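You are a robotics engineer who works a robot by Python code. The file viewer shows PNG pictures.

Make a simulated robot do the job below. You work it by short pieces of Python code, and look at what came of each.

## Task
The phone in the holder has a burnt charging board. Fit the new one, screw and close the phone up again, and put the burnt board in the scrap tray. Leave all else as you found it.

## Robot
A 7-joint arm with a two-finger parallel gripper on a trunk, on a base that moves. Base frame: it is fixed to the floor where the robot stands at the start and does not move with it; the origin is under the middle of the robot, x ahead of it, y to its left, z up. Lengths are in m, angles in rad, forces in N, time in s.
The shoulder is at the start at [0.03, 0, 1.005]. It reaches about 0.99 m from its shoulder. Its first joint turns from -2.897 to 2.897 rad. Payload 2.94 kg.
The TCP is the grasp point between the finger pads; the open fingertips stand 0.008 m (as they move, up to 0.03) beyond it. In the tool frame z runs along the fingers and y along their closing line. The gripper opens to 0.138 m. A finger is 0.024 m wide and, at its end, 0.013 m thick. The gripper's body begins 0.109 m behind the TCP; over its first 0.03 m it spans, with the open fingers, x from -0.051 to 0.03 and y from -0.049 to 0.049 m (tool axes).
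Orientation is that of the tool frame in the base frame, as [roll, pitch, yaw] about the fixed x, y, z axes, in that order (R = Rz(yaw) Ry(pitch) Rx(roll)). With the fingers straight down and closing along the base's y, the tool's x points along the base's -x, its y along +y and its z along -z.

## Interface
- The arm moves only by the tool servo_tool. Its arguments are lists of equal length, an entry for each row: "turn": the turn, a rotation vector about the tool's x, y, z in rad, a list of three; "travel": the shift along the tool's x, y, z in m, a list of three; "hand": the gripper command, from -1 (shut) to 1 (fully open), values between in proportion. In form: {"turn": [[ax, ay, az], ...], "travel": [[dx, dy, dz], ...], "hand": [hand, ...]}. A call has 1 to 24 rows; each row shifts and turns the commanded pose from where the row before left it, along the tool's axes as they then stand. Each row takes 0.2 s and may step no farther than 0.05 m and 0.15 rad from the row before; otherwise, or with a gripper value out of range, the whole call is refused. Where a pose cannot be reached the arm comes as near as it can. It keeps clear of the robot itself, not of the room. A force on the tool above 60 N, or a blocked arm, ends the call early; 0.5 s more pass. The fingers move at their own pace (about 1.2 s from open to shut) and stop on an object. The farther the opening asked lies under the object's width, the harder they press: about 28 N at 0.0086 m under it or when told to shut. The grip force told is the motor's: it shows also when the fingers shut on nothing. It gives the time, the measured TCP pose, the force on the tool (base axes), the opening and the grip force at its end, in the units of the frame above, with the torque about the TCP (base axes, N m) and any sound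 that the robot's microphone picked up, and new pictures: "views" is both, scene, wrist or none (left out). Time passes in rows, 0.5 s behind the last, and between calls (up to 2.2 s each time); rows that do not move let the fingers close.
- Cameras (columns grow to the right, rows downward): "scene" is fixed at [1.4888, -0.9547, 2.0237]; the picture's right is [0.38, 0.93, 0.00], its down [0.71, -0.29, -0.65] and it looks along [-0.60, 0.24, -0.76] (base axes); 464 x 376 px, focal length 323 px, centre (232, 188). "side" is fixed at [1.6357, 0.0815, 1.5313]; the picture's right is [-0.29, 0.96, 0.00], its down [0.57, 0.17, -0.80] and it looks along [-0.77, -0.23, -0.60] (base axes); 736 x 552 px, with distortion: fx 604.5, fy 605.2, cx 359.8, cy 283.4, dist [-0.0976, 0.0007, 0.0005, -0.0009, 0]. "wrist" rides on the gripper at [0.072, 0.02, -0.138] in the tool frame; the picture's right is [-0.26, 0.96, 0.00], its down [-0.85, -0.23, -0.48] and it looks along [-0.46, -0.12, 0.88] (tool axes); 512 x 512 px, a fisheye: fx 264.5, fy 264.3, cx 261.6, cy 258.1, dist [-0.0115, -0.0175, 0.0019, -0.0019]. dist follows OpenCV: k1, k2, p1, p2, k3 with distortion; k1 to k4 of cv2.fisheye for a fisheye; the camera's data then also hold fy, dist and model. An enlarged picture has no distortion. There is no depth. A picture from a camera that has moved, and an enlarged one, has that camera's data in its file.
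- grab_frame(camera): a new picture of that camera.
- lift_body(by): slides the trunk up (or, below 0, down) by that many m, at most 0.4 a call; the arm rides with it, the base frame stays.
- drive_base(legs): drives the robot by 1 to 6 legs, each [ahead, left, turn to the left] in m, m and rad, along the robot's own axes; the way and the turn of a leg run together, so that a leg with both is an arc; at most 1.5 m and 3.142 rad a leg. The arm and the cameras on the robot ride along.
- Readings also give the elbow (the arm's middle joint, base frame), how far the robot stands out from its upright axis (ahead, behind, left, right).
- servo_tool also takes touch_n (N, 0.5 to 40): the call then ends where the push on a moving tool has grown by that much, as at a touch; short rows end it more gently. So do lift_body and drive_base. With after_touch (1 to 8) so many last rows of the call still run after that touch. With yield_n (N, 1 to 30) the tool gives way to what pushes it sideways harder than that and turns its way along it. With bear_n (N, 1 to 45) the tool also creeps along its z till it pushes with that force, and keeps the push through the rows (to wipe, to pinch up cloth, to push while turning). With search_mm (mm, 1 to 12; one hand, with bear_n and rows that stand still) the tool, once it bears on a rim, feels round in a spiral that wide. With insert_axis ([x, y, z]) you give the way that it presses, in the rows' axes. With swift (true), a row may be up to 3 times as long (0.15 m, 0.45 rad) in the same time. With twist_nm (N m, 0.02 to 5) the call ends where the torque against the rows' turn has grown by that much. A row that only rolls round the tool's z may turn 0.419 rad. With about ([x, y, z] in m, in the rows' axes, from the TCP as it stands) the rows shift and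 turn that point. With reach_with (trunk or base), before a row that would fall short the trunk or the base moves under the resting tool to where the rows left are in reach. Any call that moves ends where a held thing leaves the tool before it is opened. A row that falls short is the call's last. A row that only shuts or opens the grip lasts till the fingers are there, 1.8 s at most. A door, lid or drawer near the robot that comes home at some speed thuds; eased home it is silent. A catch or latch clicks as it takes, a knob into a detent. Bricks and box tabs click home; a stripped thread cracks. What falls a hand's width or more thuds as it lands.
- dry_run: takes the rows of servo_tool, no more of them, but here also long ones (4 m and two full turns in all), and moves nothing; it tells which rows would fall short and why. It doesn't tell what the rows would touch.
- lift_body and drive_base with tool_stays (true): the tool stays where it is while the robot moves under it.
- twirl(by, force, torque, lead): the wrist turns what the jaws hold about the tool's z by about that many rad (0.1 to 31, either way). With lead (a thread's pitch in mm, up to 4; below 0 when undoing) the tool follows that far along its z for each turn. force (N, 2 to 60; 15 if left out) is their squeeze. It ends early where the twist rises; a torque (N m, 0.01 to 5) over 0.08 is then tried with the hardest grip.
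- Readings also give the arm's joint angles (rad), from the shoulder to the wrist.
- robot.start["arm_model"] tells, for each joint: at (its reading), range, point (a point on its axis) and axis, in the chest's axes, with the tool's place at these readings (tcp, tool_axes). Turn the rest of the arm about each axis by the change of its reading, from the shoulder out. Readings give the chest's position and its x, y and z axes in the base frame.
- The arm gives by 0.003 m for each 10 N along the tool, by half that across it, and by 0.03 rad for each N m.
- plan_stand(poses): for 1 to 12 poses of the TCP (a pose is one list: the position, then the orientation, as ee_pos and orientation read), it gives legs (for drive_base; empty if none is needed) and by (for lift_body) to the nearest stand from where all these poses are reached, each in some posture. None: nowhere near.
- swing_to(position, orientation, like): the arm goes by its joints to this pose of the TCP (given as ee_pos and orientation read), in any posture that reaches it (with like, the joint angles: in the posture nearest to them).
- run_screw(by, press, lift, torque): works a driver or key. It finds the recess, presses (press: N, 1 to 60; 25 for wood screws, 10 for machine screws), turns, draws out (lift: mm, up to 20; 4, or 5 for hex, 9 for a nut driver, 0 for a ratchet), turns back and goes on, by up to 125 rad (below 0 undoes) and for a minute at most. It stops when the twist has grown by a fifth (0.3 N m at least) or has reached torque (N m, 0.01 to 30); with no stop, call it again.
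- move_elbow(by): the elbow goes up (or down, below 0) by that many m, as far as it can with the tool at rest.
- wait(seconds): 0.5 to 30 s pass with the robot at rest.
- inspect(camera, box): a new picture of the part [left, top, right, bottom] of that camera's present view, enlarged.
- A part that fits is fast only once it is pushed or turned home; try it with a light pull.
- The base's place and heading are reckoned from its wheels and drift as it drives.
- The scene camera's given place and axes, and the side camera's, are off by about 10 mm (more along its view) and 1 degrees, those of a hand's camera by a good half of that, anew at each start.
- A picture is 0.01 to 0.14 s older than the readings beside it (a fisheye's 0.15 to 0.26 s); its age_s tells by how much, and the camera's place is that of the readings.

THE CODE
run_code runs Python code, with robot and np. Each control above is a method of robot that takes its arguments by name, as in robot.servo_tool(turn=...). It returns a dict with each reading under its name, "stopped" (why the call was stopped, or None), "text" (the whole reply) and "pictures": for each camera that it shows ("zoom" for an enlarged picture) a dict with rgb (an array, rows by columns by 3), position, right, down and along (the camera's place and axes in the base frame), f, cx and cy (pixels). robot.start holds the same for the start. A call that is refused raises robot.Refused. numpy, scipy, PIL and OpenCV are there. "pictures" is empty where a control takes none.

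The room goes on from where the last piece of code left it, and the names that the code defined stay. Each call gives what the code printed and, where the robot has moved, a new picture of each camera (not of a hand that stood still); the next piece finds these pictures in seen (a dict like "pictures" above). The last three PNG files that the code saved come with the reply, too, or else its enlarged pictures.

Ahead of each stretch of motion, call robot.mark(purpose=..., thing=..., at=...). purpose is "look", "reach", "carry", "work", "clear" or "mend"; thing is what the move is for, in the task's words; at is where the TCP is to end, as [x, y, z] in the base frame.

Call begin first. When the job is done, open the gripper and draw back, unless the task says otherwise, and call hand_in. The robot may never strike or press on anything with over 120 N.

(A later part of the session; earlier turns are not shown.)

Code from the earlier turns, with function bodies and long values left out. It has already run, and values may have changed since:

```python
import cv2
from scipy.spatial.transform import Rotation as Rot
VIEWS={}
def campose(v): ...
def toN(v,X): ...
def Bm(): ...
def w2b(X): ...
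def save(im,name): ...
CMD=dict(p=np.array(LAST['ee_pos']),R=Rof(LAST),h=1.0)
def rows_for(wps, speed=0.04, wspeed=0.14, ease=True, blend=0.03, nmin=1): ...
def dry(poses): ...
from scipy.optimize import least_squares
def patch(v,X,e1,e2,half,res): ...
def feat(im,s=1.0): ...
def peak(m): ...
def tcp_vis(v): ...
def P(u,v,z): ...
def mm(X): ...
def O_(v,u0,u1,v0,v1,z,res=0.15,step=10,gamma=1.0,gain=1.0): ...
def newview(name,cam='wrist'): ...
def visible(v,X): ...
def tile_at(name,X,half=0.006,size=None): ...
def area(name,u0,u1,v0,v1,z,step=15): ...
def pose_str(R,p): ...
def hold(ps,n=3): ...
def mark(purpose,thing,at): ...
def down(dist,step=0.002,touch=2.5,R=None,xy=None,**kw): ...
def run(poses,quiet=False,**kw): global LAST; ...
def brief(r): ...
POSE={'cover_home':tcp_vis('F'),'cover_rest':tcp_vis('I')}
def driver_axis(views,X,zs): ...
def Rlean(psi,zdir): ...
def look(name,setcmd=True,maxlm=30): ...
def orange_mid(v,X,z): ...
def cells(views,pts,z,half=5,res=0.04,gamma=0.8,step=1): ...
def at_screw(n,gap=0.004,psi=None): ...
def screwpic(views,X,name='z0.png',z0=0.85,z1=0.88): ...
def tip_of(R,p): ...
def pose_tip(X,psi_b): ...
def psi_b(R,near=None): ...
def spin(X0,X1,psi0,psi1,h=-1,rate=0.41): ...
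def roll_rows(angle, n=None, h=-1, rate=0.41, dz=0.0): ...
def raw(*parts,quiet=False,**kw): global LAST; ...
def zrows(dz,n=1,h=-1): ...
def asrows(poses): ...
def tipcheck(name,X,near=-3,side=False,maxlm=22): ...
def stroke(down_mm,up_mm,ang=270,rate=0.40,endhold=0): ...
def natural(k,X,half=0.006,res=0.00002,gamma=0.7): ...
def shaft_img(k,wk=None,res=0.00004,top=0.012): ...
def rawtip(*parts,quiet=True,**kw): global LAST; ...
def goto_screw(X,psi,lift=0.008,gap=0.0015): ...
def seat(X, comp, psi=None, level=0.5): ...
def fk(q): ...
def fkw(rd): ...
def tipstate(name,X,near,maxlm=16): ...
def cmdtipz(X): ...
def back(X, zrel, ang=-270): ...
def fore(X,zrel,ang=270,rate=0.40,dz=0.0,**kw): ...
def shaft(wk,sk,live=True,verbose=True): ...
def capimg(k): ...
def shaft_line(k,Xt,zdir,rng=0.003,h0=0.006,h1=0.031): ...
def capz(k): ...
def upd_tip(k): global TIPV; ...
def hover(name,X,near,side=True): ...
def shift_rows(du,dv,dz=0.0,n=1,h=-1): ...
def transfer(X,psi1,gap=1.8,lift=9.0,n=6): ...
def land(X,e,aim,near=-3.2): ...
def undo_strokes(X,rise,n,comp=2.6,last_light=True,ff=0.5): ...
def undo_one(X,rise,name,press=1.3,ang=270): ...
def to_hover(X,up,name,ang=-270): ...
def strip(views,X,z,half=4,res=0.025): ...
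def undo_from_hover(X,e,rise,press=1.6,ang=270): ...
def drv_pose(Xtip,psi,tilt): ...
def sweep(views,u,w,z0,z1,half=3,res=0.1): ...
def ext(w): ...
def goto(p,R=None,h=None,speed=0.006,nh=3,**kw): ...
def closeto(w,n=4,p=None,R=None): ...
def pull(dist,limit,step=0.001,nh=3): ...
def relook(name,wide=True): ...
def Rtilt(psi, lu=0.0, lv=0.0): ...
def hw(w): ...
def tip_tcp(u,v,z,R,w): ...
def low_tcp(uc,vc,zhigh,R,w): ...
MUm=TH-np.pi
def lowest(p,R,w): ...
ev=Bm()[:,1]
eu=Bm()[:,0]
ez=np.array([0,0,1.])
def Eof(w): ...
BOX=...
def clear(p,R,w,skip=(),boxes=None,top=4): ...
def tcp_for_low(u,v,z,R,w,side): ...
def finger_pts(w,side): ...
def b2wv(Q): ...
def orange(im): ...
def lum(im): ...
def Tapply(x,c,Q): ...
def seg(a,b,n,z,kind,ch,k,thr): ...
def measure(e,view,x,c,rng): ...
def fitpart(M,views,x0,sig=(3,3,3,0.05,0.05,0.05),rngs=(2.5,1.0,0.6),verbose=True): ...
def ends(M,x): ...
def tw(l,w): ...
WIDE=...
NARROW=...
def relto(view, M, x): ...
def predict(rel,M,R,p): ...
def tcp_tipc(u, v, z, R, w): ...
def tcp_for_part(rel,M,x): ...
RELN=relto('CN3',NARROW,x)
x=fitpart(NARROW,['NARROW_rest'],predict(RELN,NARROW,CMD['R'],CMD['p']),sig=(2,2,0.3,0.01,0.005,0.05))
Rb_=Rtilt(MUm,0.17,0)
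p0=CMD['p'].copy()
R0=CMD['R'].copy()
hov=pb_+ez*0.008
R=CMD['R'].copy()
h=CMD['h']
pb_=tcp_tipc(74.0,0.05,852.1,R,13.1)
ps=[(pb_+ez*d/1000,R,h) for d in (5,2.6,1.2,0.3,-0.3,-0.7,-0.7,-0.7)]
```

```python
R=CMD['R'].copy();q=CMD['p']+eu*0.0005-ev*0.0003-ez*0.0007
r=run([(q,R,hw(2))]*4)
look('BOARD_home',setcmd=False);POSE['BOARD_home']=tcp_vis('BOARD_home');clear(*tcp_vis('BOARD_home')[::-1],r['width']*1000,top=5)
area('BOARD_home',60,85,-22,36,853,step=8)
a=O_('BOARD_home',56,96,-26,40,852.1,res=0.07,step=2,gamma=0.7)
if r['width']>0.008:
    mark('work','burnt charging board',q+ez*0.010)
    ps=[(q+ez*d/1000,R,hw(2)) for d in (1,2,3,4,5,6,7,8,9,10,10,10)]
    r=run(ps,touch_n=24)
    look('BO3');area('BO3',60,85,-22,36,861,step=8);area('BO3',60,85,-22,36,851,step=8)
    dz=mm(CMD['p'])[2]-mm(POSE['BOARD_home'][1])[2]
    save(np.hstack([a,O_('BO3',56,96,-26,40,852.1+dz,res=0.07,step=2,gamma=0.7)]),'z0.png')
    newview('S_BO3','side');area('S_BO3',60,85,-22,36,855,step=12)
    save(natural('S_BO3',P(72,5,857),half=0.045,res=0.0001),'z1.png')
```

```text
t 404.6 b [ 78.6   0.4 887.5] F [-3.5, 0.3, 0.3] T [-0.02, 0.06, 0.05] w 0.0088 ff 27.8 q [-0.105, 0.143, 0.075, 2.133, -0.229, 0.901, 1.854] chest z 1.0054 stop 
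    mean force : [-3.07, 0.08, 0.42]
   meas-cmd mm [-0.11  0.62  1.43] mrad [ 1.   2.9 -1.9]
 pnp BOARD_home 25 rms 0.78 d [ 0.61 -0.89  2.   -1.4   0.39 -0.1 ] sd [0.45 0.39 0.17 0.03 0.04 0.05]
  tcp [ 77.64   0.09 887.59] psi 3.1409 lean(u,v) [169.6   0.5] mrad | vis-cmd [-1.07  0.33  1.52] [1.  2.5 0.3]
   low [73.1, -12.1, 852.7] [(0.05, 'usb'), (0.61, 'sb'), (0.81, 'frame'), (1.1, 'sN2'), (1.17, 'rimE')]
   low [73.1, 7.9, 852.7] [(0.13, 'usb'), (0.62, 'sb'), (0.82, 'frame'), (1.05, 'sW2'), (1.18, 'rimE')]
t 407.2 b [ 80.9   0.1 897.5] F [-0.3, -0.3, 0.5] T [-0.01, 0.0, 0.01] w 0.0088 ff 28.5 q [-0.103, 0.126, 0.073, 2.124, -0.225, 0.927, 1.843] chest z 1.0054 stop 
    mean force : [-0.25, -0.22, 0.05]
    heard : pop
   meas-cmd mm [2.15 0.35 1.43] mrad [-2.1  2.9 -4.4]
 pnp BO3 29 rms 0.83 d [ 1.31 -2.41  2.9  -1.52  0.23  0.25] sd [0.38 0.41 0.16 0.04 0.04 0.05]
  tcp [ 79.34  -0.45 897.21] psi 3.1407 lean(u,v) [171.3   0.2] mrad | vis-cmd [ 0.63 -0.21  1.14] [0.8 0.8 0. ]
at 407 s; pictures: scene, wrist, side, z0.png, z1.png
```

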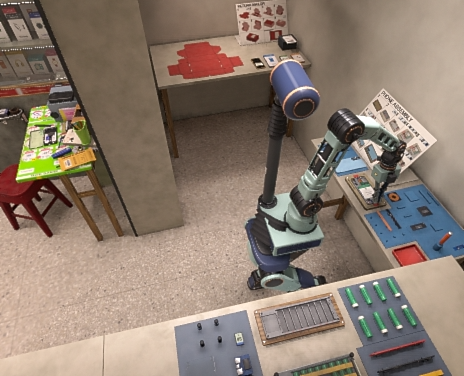

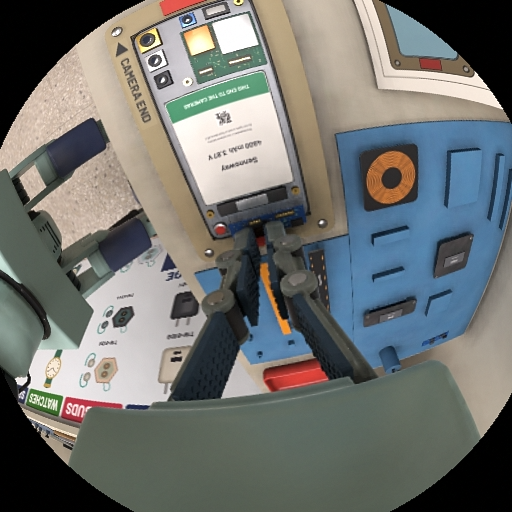

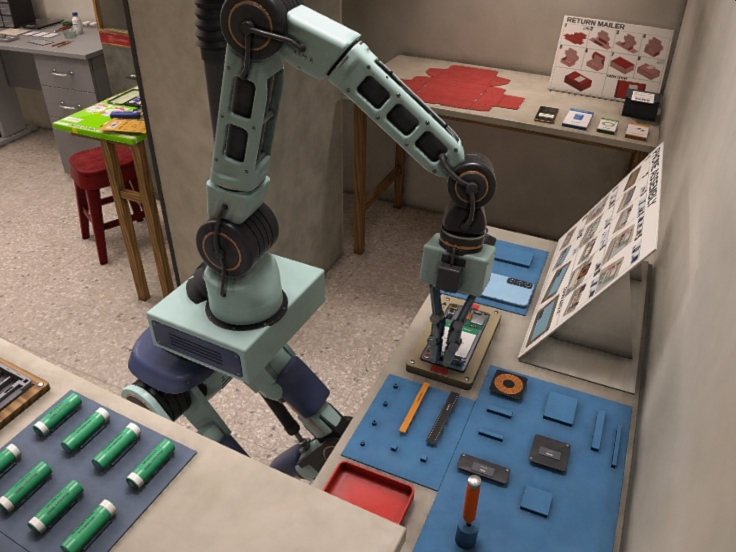

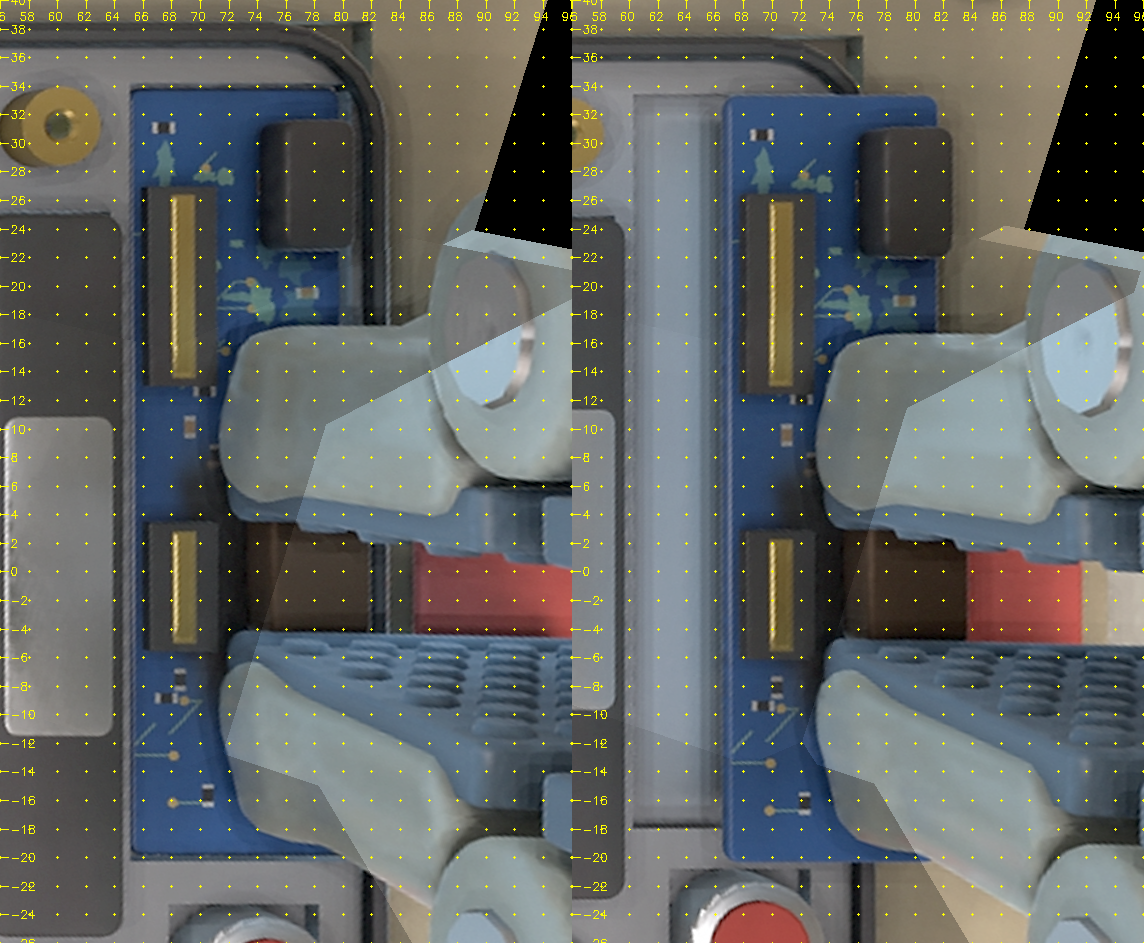

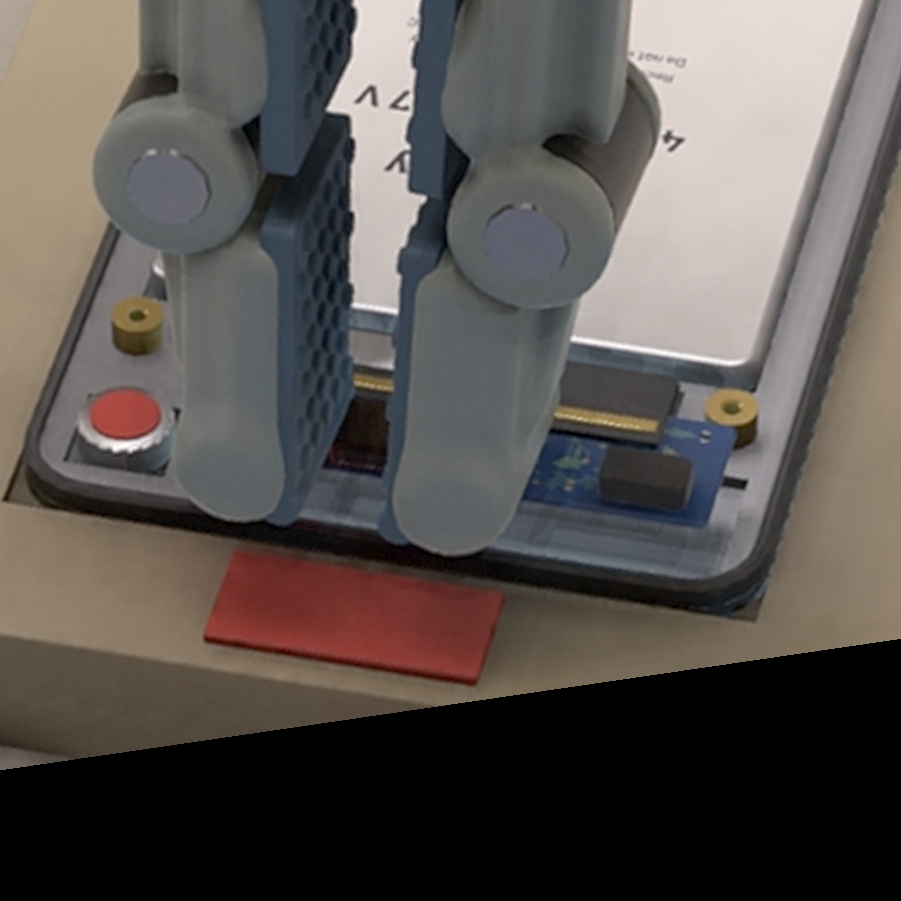

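```python
R=CMD['R'].copy();h=CMD['h'];p0=CMD['p'].copy()
tgt=P(360,-17,873.5)
mark('carry','burnt charging board',tgt)
ps=rows_for([(p0+ez*0.010,R,h),(np.r_[tgt[:2],0.907],R,h),(tgt+ez*0.009,R,h)],speed=0.034,blend=0.014)
print([mm(p).round().tolist() for p,R_,h_ in ps]);dry(ps)
r=run(hold(ps,1))
if not r['stopped']:
    r=down(0.014,0.002,touch=2.0)
newview('BO4');newview('S_BO4','side');area('S_BO4',60,85,-22,36,851,step=12);area('S_BO4',360,390,190,250,840,step=15)
tile_at('BO4',P(352,-8,838),size=70)
save(natural('BO4',P(352,-8,838),half=0.06,res=0.00014),'z0.png')
save(np.hstack([O_('S_BO4',56,90,-26,40,851.9,res=0.08,step=2,gamma=0.7),O_('S_BO4',355,395,188,254,838.3,res=0.08,step=2,gamma=0.7)]),'z1.png')
```

```text
[[86.0, -1.0, 907.0], [119.0, -3.0, 907.0], [152.0, -5.0, 907.0], [185.0, -7.0, 907.0], [219.0, -9.0, 907.0], [252.0, -11.0, 907.0], [285.0, -13.0, 907.0], [318.0, -15.0, 907.0], [351.0, -16.0, 907.0], [360.0, -17.0, 892.0], [360.0, -17.0, 882.0]]
every row is in reach
t 408.5 b [152.8  -6.1 906.4] F [0.2, -0.4, -0.8] T [-0.04, 0.06, 0.01] w 0.0002 ff 22.4 q [0.012, 0.094, -0.016, 2.128, -0.208, 0.918, 1.628] chest z 1.0058 stop stopped in row 5: the held thing left the tool; the commanded pose is now the measured one
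   meas-cmd mm [-0.08 -1.33 -0.76] mrad [ 0.2  5.2 -2.9]
at 409 s; pictures: scene, wrist, side, z0.png, z1.png
```

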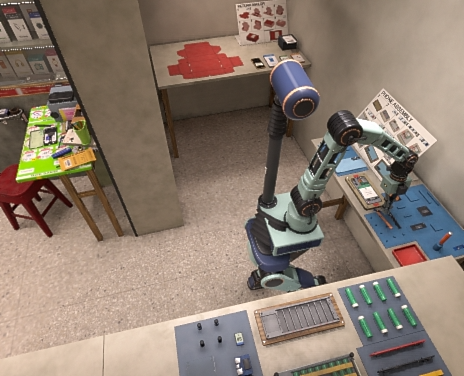

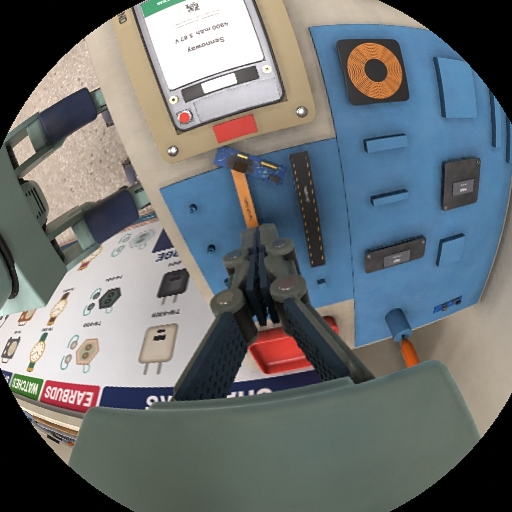

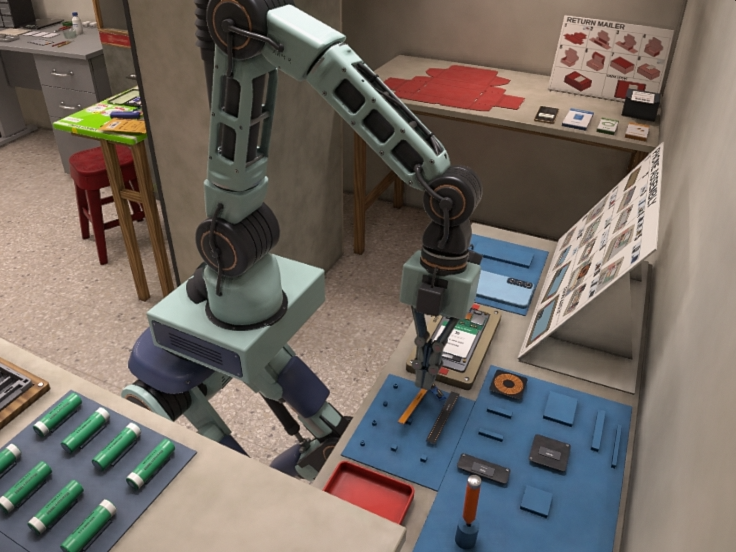

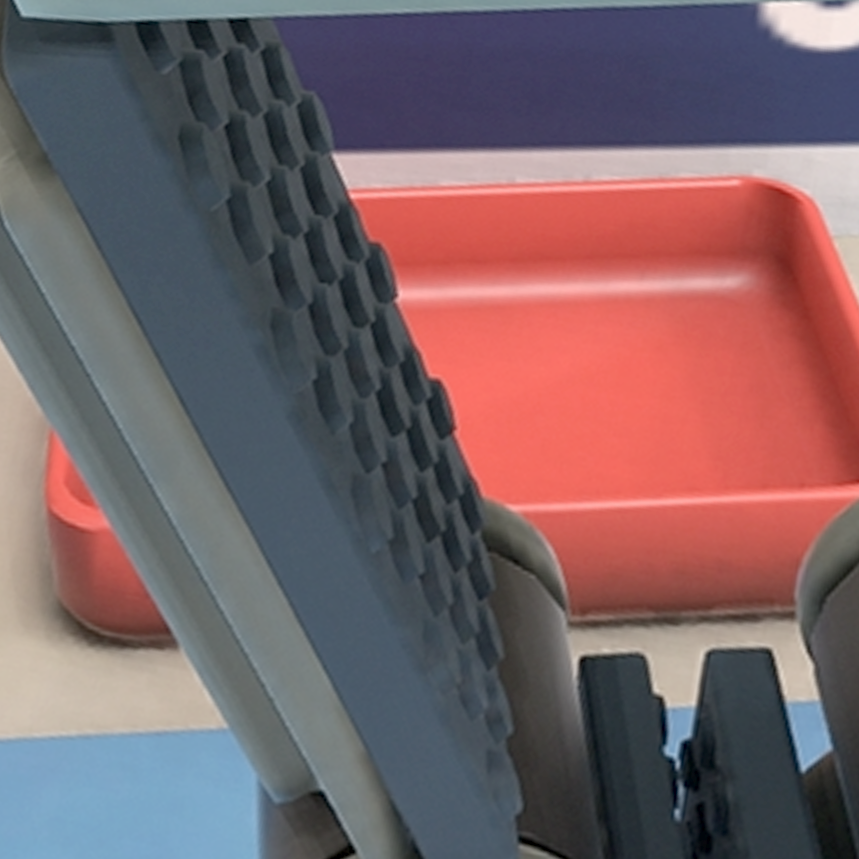

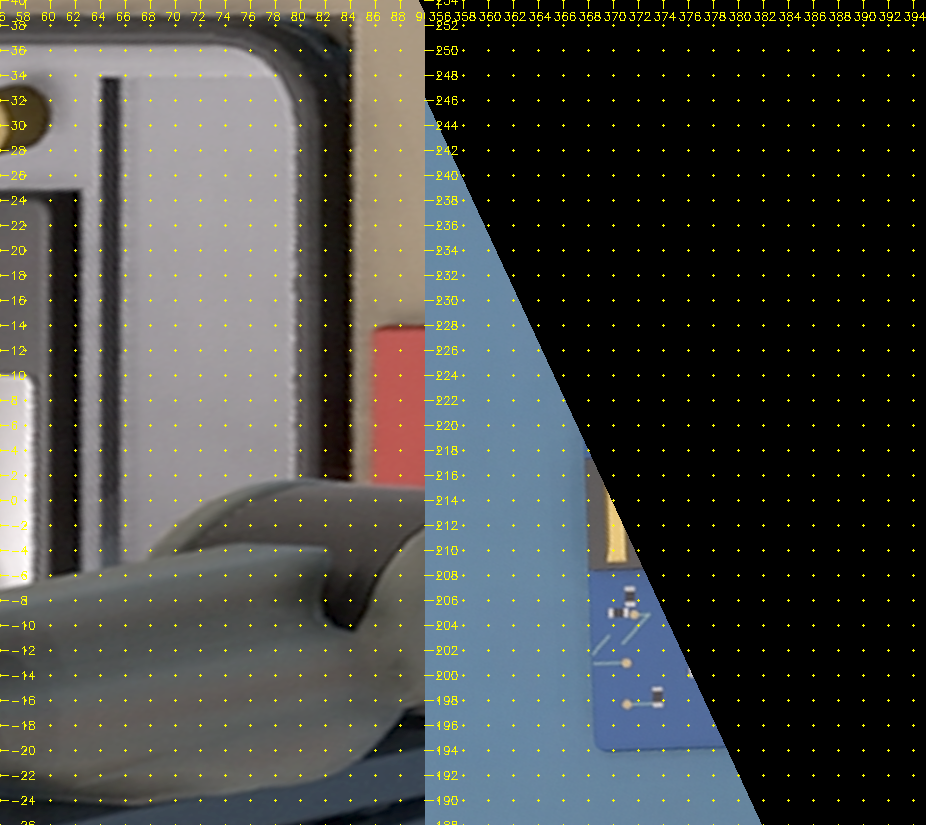

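```python
look('BO5');area('BO5',100,240,-30,50,843,step=10)
newview('S_BO5','side');area('S_BO5',100,240,-30,50,843,step=20)
save(O_('BO5',100,240,-35,55,844.6,res=0.1,step=5,gamma=0.7),'z0.png')
save(np.hstack([natural('BO5',P(127,3,842),half=0.04,res=0.0001),natural('S_BO5',P(127,3,842),half=0.04,res=0.0001)]),'z1.png')
```

```text
pnp BO5 0 rms 0.00 d [0. 0. 0. 0. 0. 0.] sd [4.  4.  4.  1.2 1.2 1.2]
  tcp [153.06  -6.35 906.24] psi 3.1380 lean(u,v) [165.2  -0.9] mrad | vis-cmd [ 0.18 -1.56 -0.92] [-0.6  6.2 -2.9]
at 409 s; pictures: z0.png, z1.png
```

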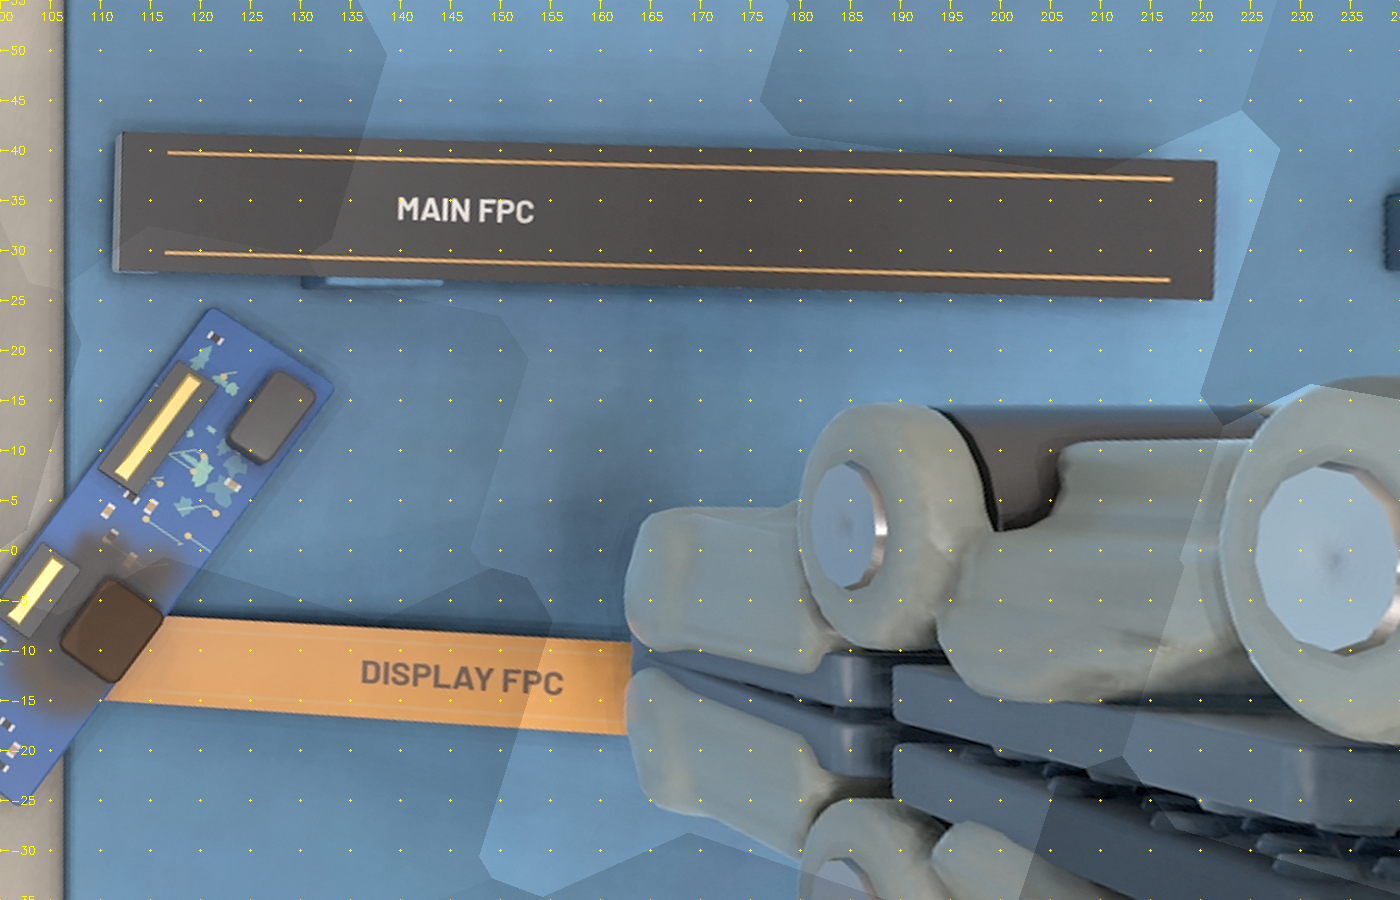

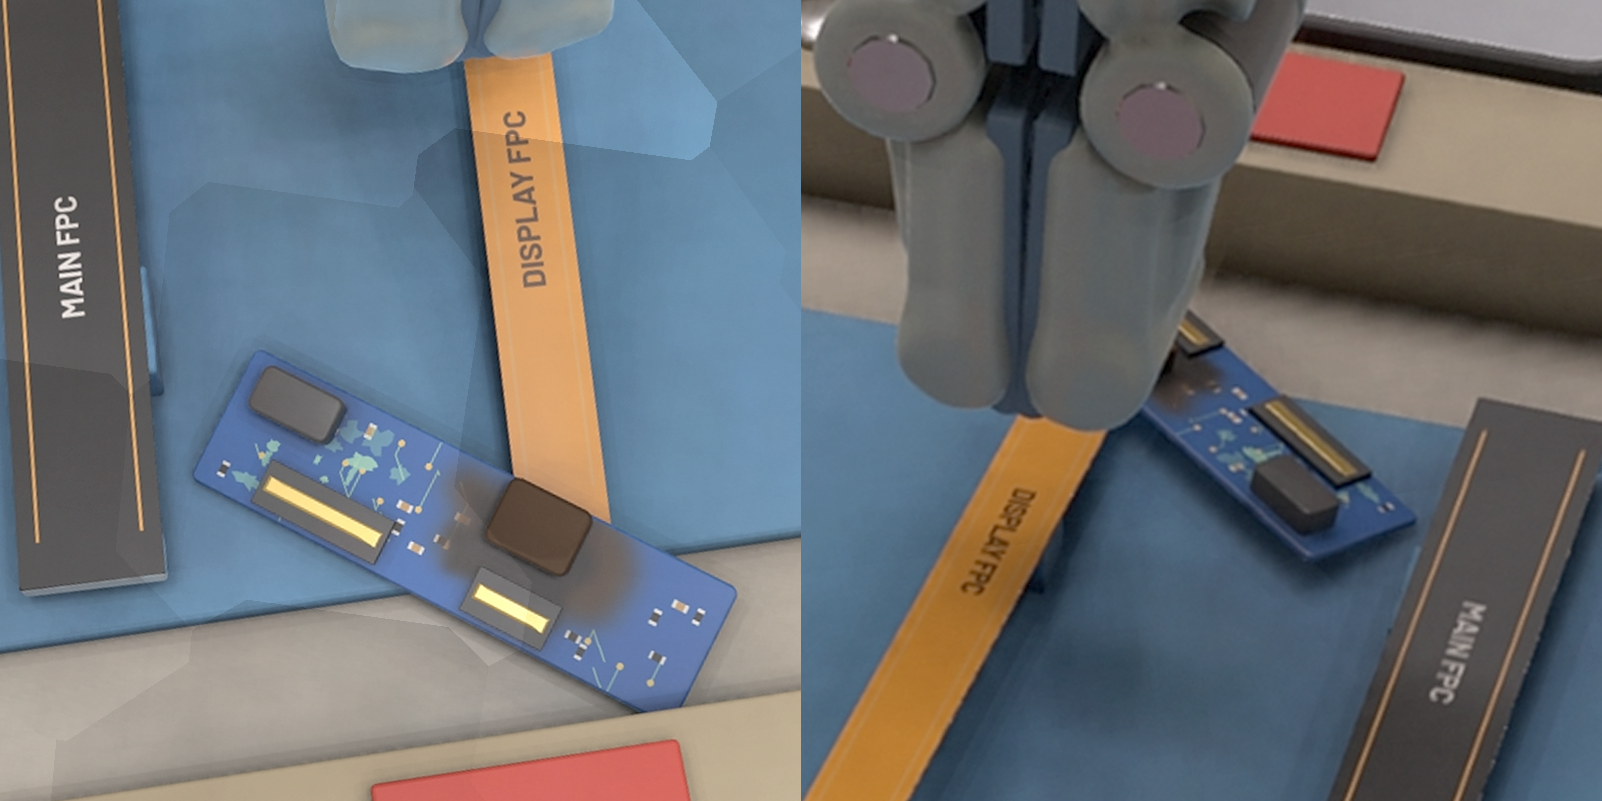

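```python
LAST=robot.wait(seconds=0.6);brief(LAST)
look('BO5');area('BO5',100,240,-30,50,843,step=10)
newview('S_BO5','side');area('S_BO5',100,240,-30,50,843,step=20)
save(O_('BO5',95,200,-35,50,843,res=0.08,step=5,gamma=0.7),'z0.png')
save(np.hstack([natural('BO5',P(124,0,842),half=0.04,res=0.0001),natural('S_BO5',P(124,0,842),half=0.04,res=0.0001)]),'z1.png')
print(mm(campose('BO5')[1]))
```

```text
t 409.1 b [152.2  -5.  907. ] F [0.4, -0.4, 0.8] T [0.01, -0.02, -0.03] w 0.0002 ff 21.9 q [0.012, 0.094, -0.016, 2.128, -0.206, 0.918, 1.627] chest z 1.0058 stop 
    mean force : [-0.34, 0.11, -0.22]
 pnp BO5 21 rms 0.86 d [ 0.46  0.21  2.55 -1.09  1.4   0.27] sd [0.69 0.64 0.32 0.05 0.06 0.08]
  tcp [151.17  -4.39 906.83] psi 3.1405 lean(u,v) [164.5   0.1] mrad | vis-cmd [-1.89  1.96  0.59] [0.5 0.8 2.6]
[  53.12   15.53 1029.85]
at 409 s; pictures: scene, wrist, side, z0.png, z1.png
```

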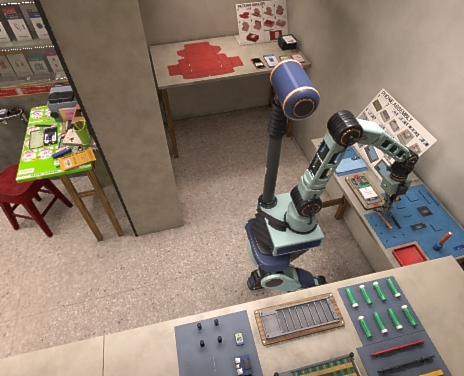

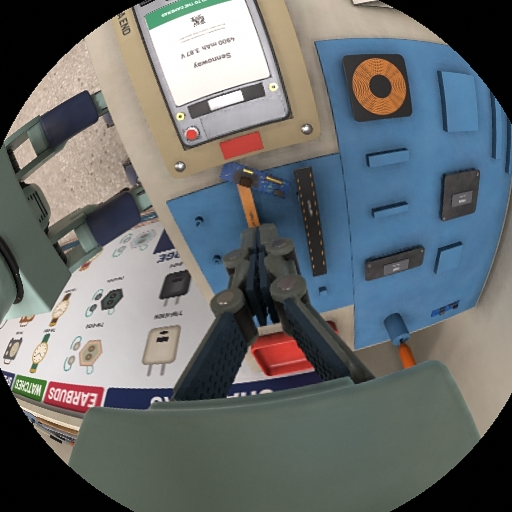

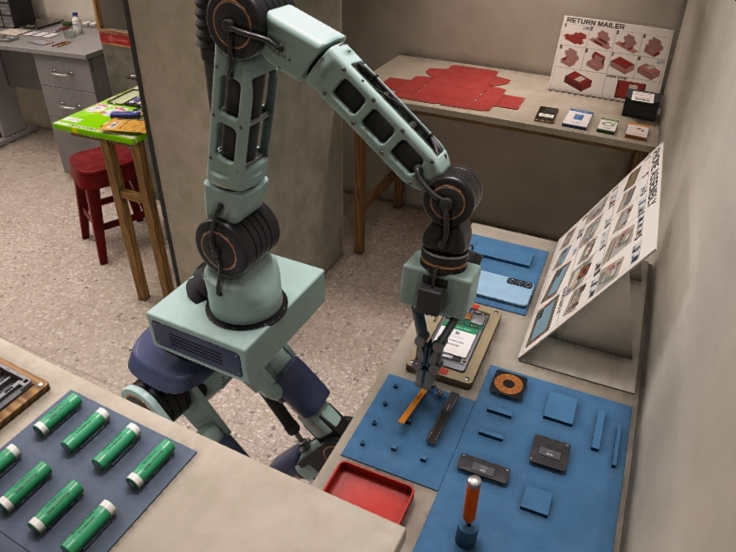

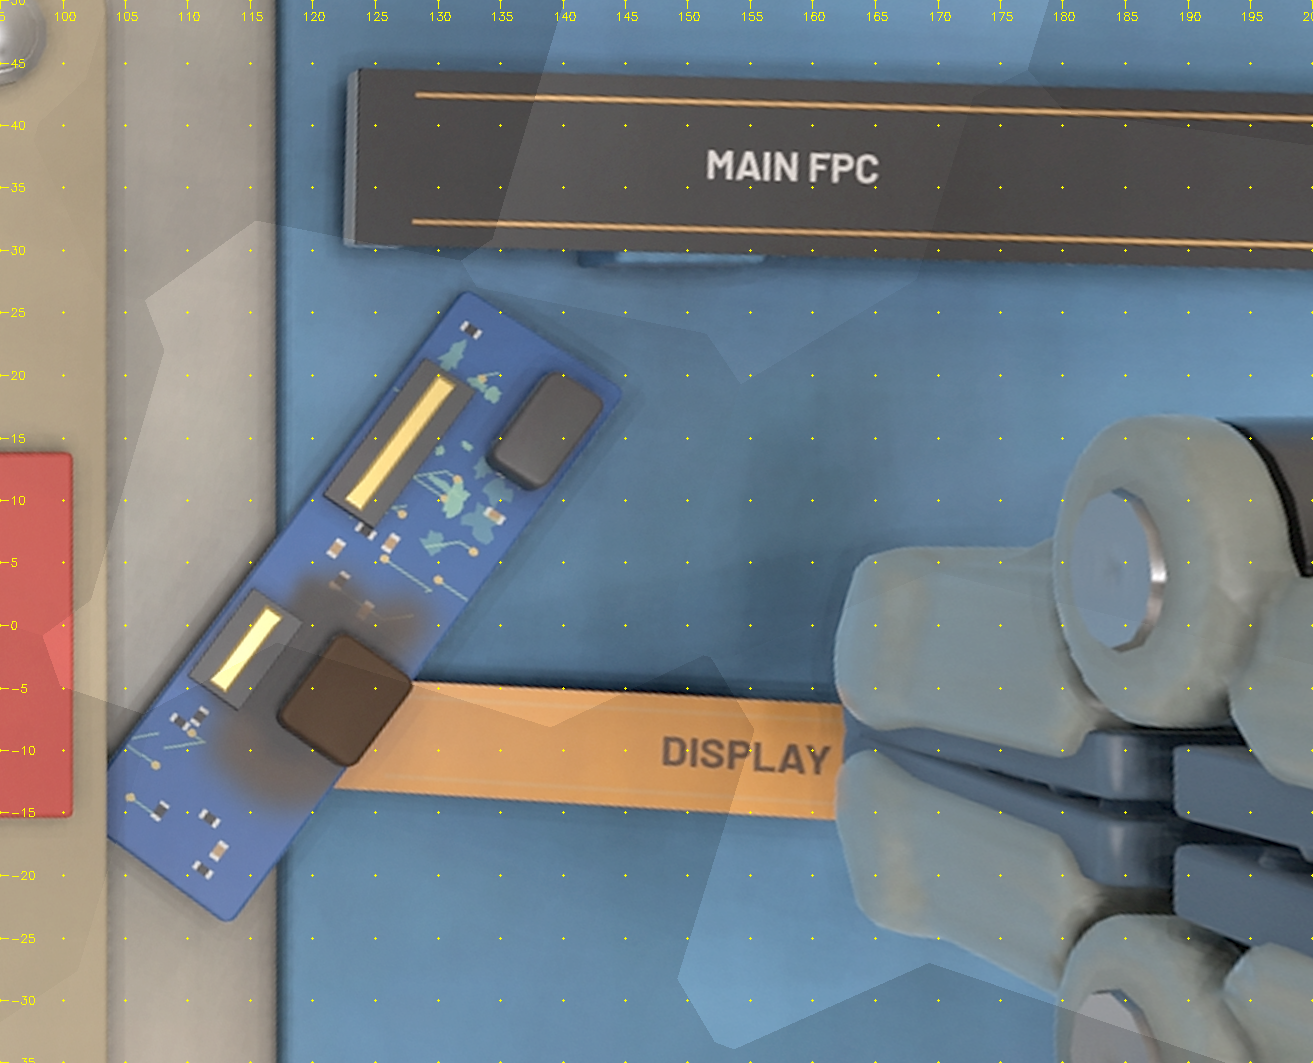

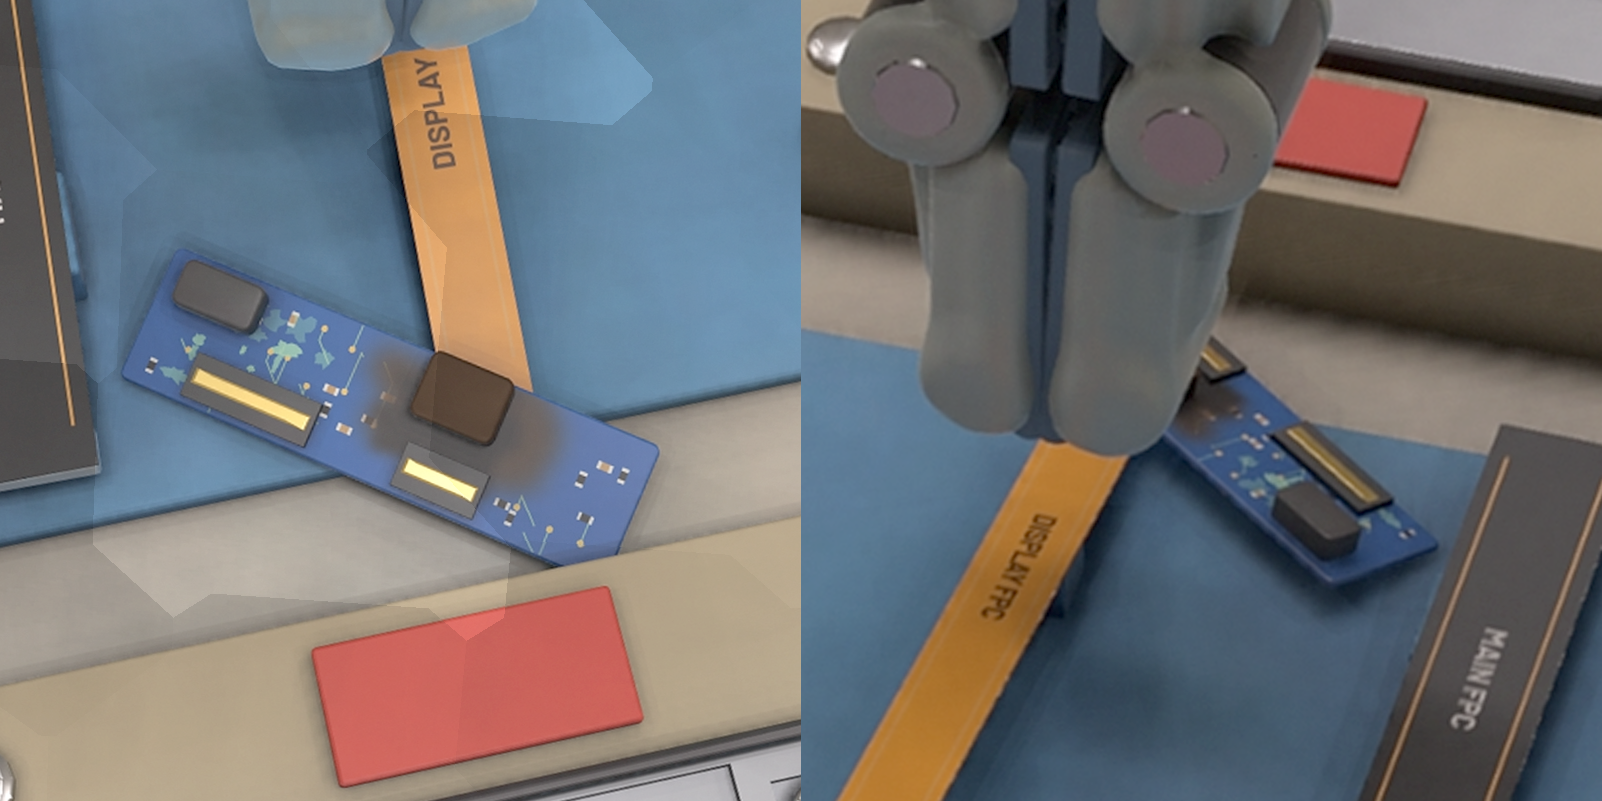

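```python
zb=852.1
BOARD=dict(c=np.array([72.45,7.15,zb]),ref='BO1',pts=dict(lo=[72.45,-19.6,zb],hi=[72.45,33.9,zb],usb=[76.65,0.05,855.1]),
  f=[(67.5,31,zb,1.5),(69.3,10.1,zb,1.5),(72.4,12.6,zb,1.6),(73.9,-13.8,zb,1.4),(69.6,-15.9,zb,2.0),(68.3,-8.3,zb,1.9),(68.1,-12.9,zb,1.4),(75.2,-16.3,zb,1.7),(73.5,19.3,zb,1.8),(70.4,28.4,zb,1.3),
     (68.05,25.6,853.15,1.3),(68.05,14.2,853.15,1.3),(68.05,2.2,853.15,1.3),(68.05,-4.3,853.15,1.3)])
def fitpatch(M,views,x0,sig=(3,3,3,0.2,0.2,0.2),rngs=(2.5,1.0,0.5),thr=0.7,verbose=True):
    c=M['c'];x0=np.array(x0,float);x=x0.copy();sig=np.array(sig,float);res=0.06
    for rng in rngs:
        ob=[];Rm=Bm()@Rot.from_rotvec(x[3:]).as_matrix()
        for k in views:
            s=1.2 if VIEWS[k]['cam']=='wrist' else 2.8
            for (u,v,z,hf) in M['f']:
                q=np.array([u,v,z]);X=b2wv(Tapply(x,c,q))
                if VIEWS[k]['cam']=='wrist' and not visible(VIEWS[k],X): continue
                t=feat(patch(M['ref'],P(u,v,z),Bm()[:,0],Bm()[:,1],hf/1000,res/1000),s)
                im=patch(k,X,Rm[:,0],Rm[:,1],(round(hf/res)+round(rng/res))*res/1000,res/1000)
                if (im.sum(2)==0).mean()>0.02: continue
                d,sc=peak(cv2.matchTemplate(feat(im,1.2),t,cv2.TM_CCOEFF_NORMED))
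                if d is None or sc<thr: continue
                ob.append((q,k,toN(k,X+(Rm[:,0]*d[0]-Rm[:,1]*d[1])*res/1000),np.linalg.norm(campose(k)[1]-X)*1000/(0.06 if VIEWS[k]['cam']=='wrist' else 0.15)))
        def f(x,raw=False):
            e=np.array([(toN(k,b2wv(Tapply(x,c,q)))-o)*w for q,k,o,w in ob]).reshape(-1,2);n2=(e**2).sum(1,keepdims=True)
            if raw: return np.sqrt(n2.ravel())
            return np.r_[(e/np.sqrt(np.sqrt(1+n2/2))/(1 if rng>2 else np.sqrt(np.sqrt(1+n2/9)))).ravel(),(x-x0)/sig]
        s=least_squares(f,x,x_scale=[1,1,1,.01,.01,.01]);x=s.x
    sd=np.sqrt(np.diag(np.linalg.inv(s.jac.T@s.jac)))
    if verbose: print('  patchfit',{k:sum(o[1]==k for o in ob) for k in views},'med %.2f'%np.median(f(x,True)),'t',np.round(x[:3],2),'rot mrad',np.round(x[3:]*1000,1),'sd',np.round(sd[:3],2),np.round(sd[3:]*1000,1))
    return x
x=fitpatch(BOARD,['CW13','CO6','BO1','S_CN4'],np.zeros(6));ends(BOARD,x)
R_=Rot.from_euler('z',-0.625)*Rot.from_euler('x',-0.1)
x0=np.r_[122.5-72.45,1.8-7.15,841-852.1,R_.as_rotvec()]
XB=fitpatch(BOARD,['BO5','S_BO5'],x0,rngs=(3,2.5,1,0.5))
print(np.round(Rot.from_rotvec(XB[3:]).as_euler('xyz'),3))
for q in [(65.1,-19.6,zb),(79.8,-19.6,zb),(65.1,33.9,zb),(79.8,33.9,zb),(76.65,0.05,855.1),(76.6,27,855.1)]: print(q,np.round(Tapply(XB,BOARD['c'],np.array(q)),2))
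XN2=fitpart(NARROW,['BO5','S_BO5'],[159.8,-11,-10.5,0,-0.05,-0.05],sig=(1,3,3,0.1,0.1,0.1),rngs=(3,2.5,1,0.6));ends(NARROW,XN2)
save(natural('S_BO5',P(180,-8,845),half=0.06,res=0.00012),'z0.png')
```

```text
patchfit {'CW13': 12, 'CO6': 9, 'BO1': 14, 'S_CN4': 7} med 0.62 t [ 0.03 -0.01 -0.01] rot mrad [ 2.2 -3.3  0.8] sd [0.02 0.01 0.04] [2.1 7.6 1. ]
     lo [ 0.05 -0.01 -0.07]     hi [ 0.01 -0.01  0.05]     usb [ 0.02 -0.01 -0.02]
  patchfit {'BO5': 14, 'S_BO5': 7} med 0.55 t [ 51.32  -5.37 -11.43] rot mrad [ -87.1 -224.5 -640.9] sd [0.04 0.02 0.11] [ 8.7 24.1  1.7]
[-0.012 -0.236 -0.643]
(65.1, -19.6, 852.1) [101.96 -15.31 839.25]
(79.8, -19.6, 852.1) [113.4  -23.87 842.69]
(65.1, 33.9, 852.1) [134.13  27.43 838.65]
(79.8, 33.9, 852.1) [145.57  18.87 842.09]
(76.65, 0.05, 855.1) [122.22  -5.89 844.65]
(76.6, 27, 855.1) [138.39  15.67 844.34]
  fit {'BO5': 13, 'S_BO5': 39} med 0.036 t [160.44  -9.8   -4.31] rot mrad [-146.7 -204.   -49.6] sd [0.1  0.04 0.13] [26.3  3.5  2.9]
     main [161.59  -8.02 -15.03]     sub [159.31 -11.57   6.33]
at 409 s; pictures: z0.png
```

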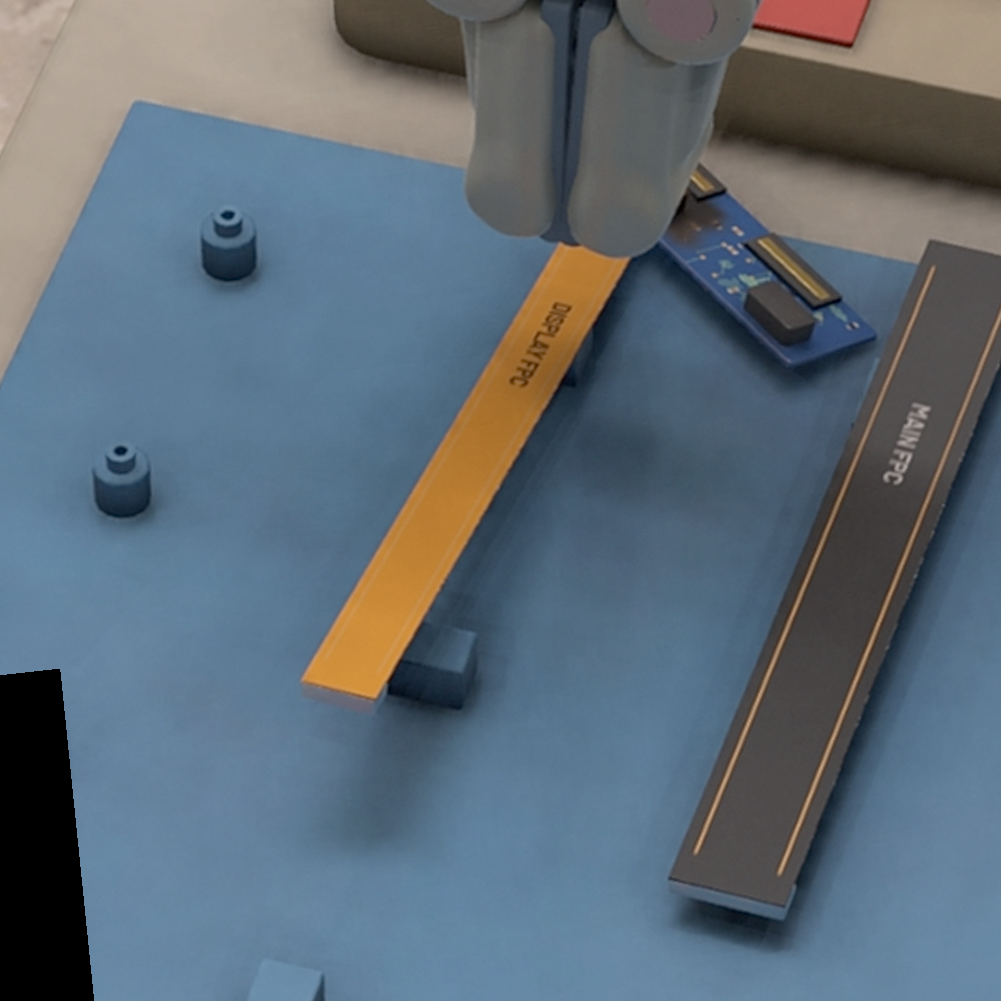

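```python
def Rpart(x): return Bm()@Rot.from_rotvec(x[3:]).as_matrix()@Bm().T
def carry_pose(M,x,R,p):
    # a hand pose given for the part at home -> the same hand pose for the part at x
    return Rpart(x)@R,b2wv(Tapply(x,M['c'],w2b(p)*1000))
Rh=Rtilt(MUm,0.11,0);ph=tcp_tipc(75.4,0.05,852.1,Rh,11.5);print(mm(ph));clear(ph,Rh,11.5,top=6)
Rg,pg=carry_pose(BOARD,XB,Rh,ph);print(pose_str(Rg,pg))
B2=dict(holder=(60,101.5,-55,55,850.5),s4=(145.8,153,-13.5,-6.3,844.25),s1=(143.5,155.3,29,41,844.25),wide=(123,232,29,44,844.7),mat=(118.5,300,-74,70,837.24))
for i,u in enumerate(range(124,150,3)): B2['n%d'%i]=(u,u+3,-14.5,-4.3,840.92+(u+3-125.6)*0.207+0.5)
clear(pg,Rg,12,boxes=B2)
hov=pg-Rg[:,2]*0.009
mark('mend','burnt charging board',pg)
ps=rows_for([(hov-Rg[:,2]*0.012,Rg,hw(12.5)),(hov,Rg,hw(12.5))],speed=0.012,blend=0.006)
ps=[(p,R,hw(12.5)) for p,R,h in ps]
print(len(ps),[round(lowest(p,R,12),1) for p,R,h in ps]);print([mm(p)[:2].round().tolist() for p,R,h in ps]);dry(ps)
r=run(hold(ps,2))
look('BO6');area('BO6',100,150,-25,30,842,step=8)
newview('S_BO6','side');area('S_BO6',100,150,-25,30,842,step=15)
XB=fitpatch(BOARD,['BO5','S_BO5','BO6'],XB)
Rg,pg=carry_pose(BOARD,XB,Rh,ph);print(pose_str(Rg,pg));print(np.round(Rg.T@(CMD['p']-pg)*1000,2),np.round(Rot.from_matrix(Rg.T@CMD['R']).as_rotvec()*1000,1))
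save(natural('BO6',P(122,-3,843),half=0.035,res=0.00008),'z0.png')
```

```text
[ 81.68   0.05 886.97]
   low [75.5, -9.1, 852.1] [(-0.04, 'rimE'), (-0.0, 'sb'), (0.2, 'frame'), (1.3, 'usb'), (1.49, 'tab'), (2.86, 'sN2')]
   low [75.5, 9.2, 852.1] [(-0.04, 'rimE'), (-0.0, 'sb'), (0.2, 'frame'), (1.3, 'usb'), (1.49, 'tab'), (2.67, 'sW2')]
tcp [120.39  -4.06 876.81] psi 2.5004 lean(u,v) [ 264.9 -212.6] mrad
   low [115.8, -12.4, 841.4] [(3.16, 'n0'), (4.32, 'holder'), (4.43, 'n1'), (4.68, 'mat')]
   low [129.7, 6.2, 841.2] [(0.84, 'n4'), (0.89, 'n3'), (1.04, 'n5'), (1.27, 'n6')]
8 [np.float64(870.7), np.float64(868.5), np.float64(866.4), np.float64(864.4), np.float64(862.5), np.float64(859.1), np.float64(852.6), np.float64(849.6)]
[[148.0, -4.0], [141.0, -3.0], [134.0, -2.0], [127.0, -1.0], [121.0, -0.0], [116.0, -0.0], [117.0, -1.0], [118.0, -2.0]]
every row is in reach
t 411.2 b [118.6  -3.4 885.1] F [-0.2, -0.5, 0.4] T [0.02, -0.05, 0.05] w 0.0128 ff 0.1 q [-0.154, 0.297, -0.035, 1.972, -0.262, 1.131, 2.435] chest z 1.0058 stop 
    mean force : [0.16, 0.17, -0.23]
   meas-cmd mm [ 0.6  -1.25 -0.17] mrad [-4.8  4.1 -5.9]
 pnp BO6 18 rms 1.20 d [-0.51 -1.38  2.85 -1.48  2.34 -0.99] sd [1.02 0.51 0.26 0.05 0.06 0.06]
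  tcp [116.8   -1.71 884.31] psi 2.4997 lean(u,v) [ 262.5 -216.7] mrad | vis-cmd [-1.21  0.43 -0.97] [-3.8  2.  -2.2]
  patchfit {'BO5': 14, 'S_BO5': 7, 'BO6': 10} med 0.97 t [ 51.37  -5.38 -11.64] rot mrad [ -79.7 -222.8 -639.1] sd [0.03 0.02 0.08] [ 6.8 15.   1.4]
tcp [120.44  -4.33 876.56] psi 2.5008 lean(u,v) [ 266.  -205.2] mrad
[ 1.62 -0.12 -8.81] [11.3 -4.5  1.1]
at 411 s; pictures: scene, wrist, side, z0.png
```

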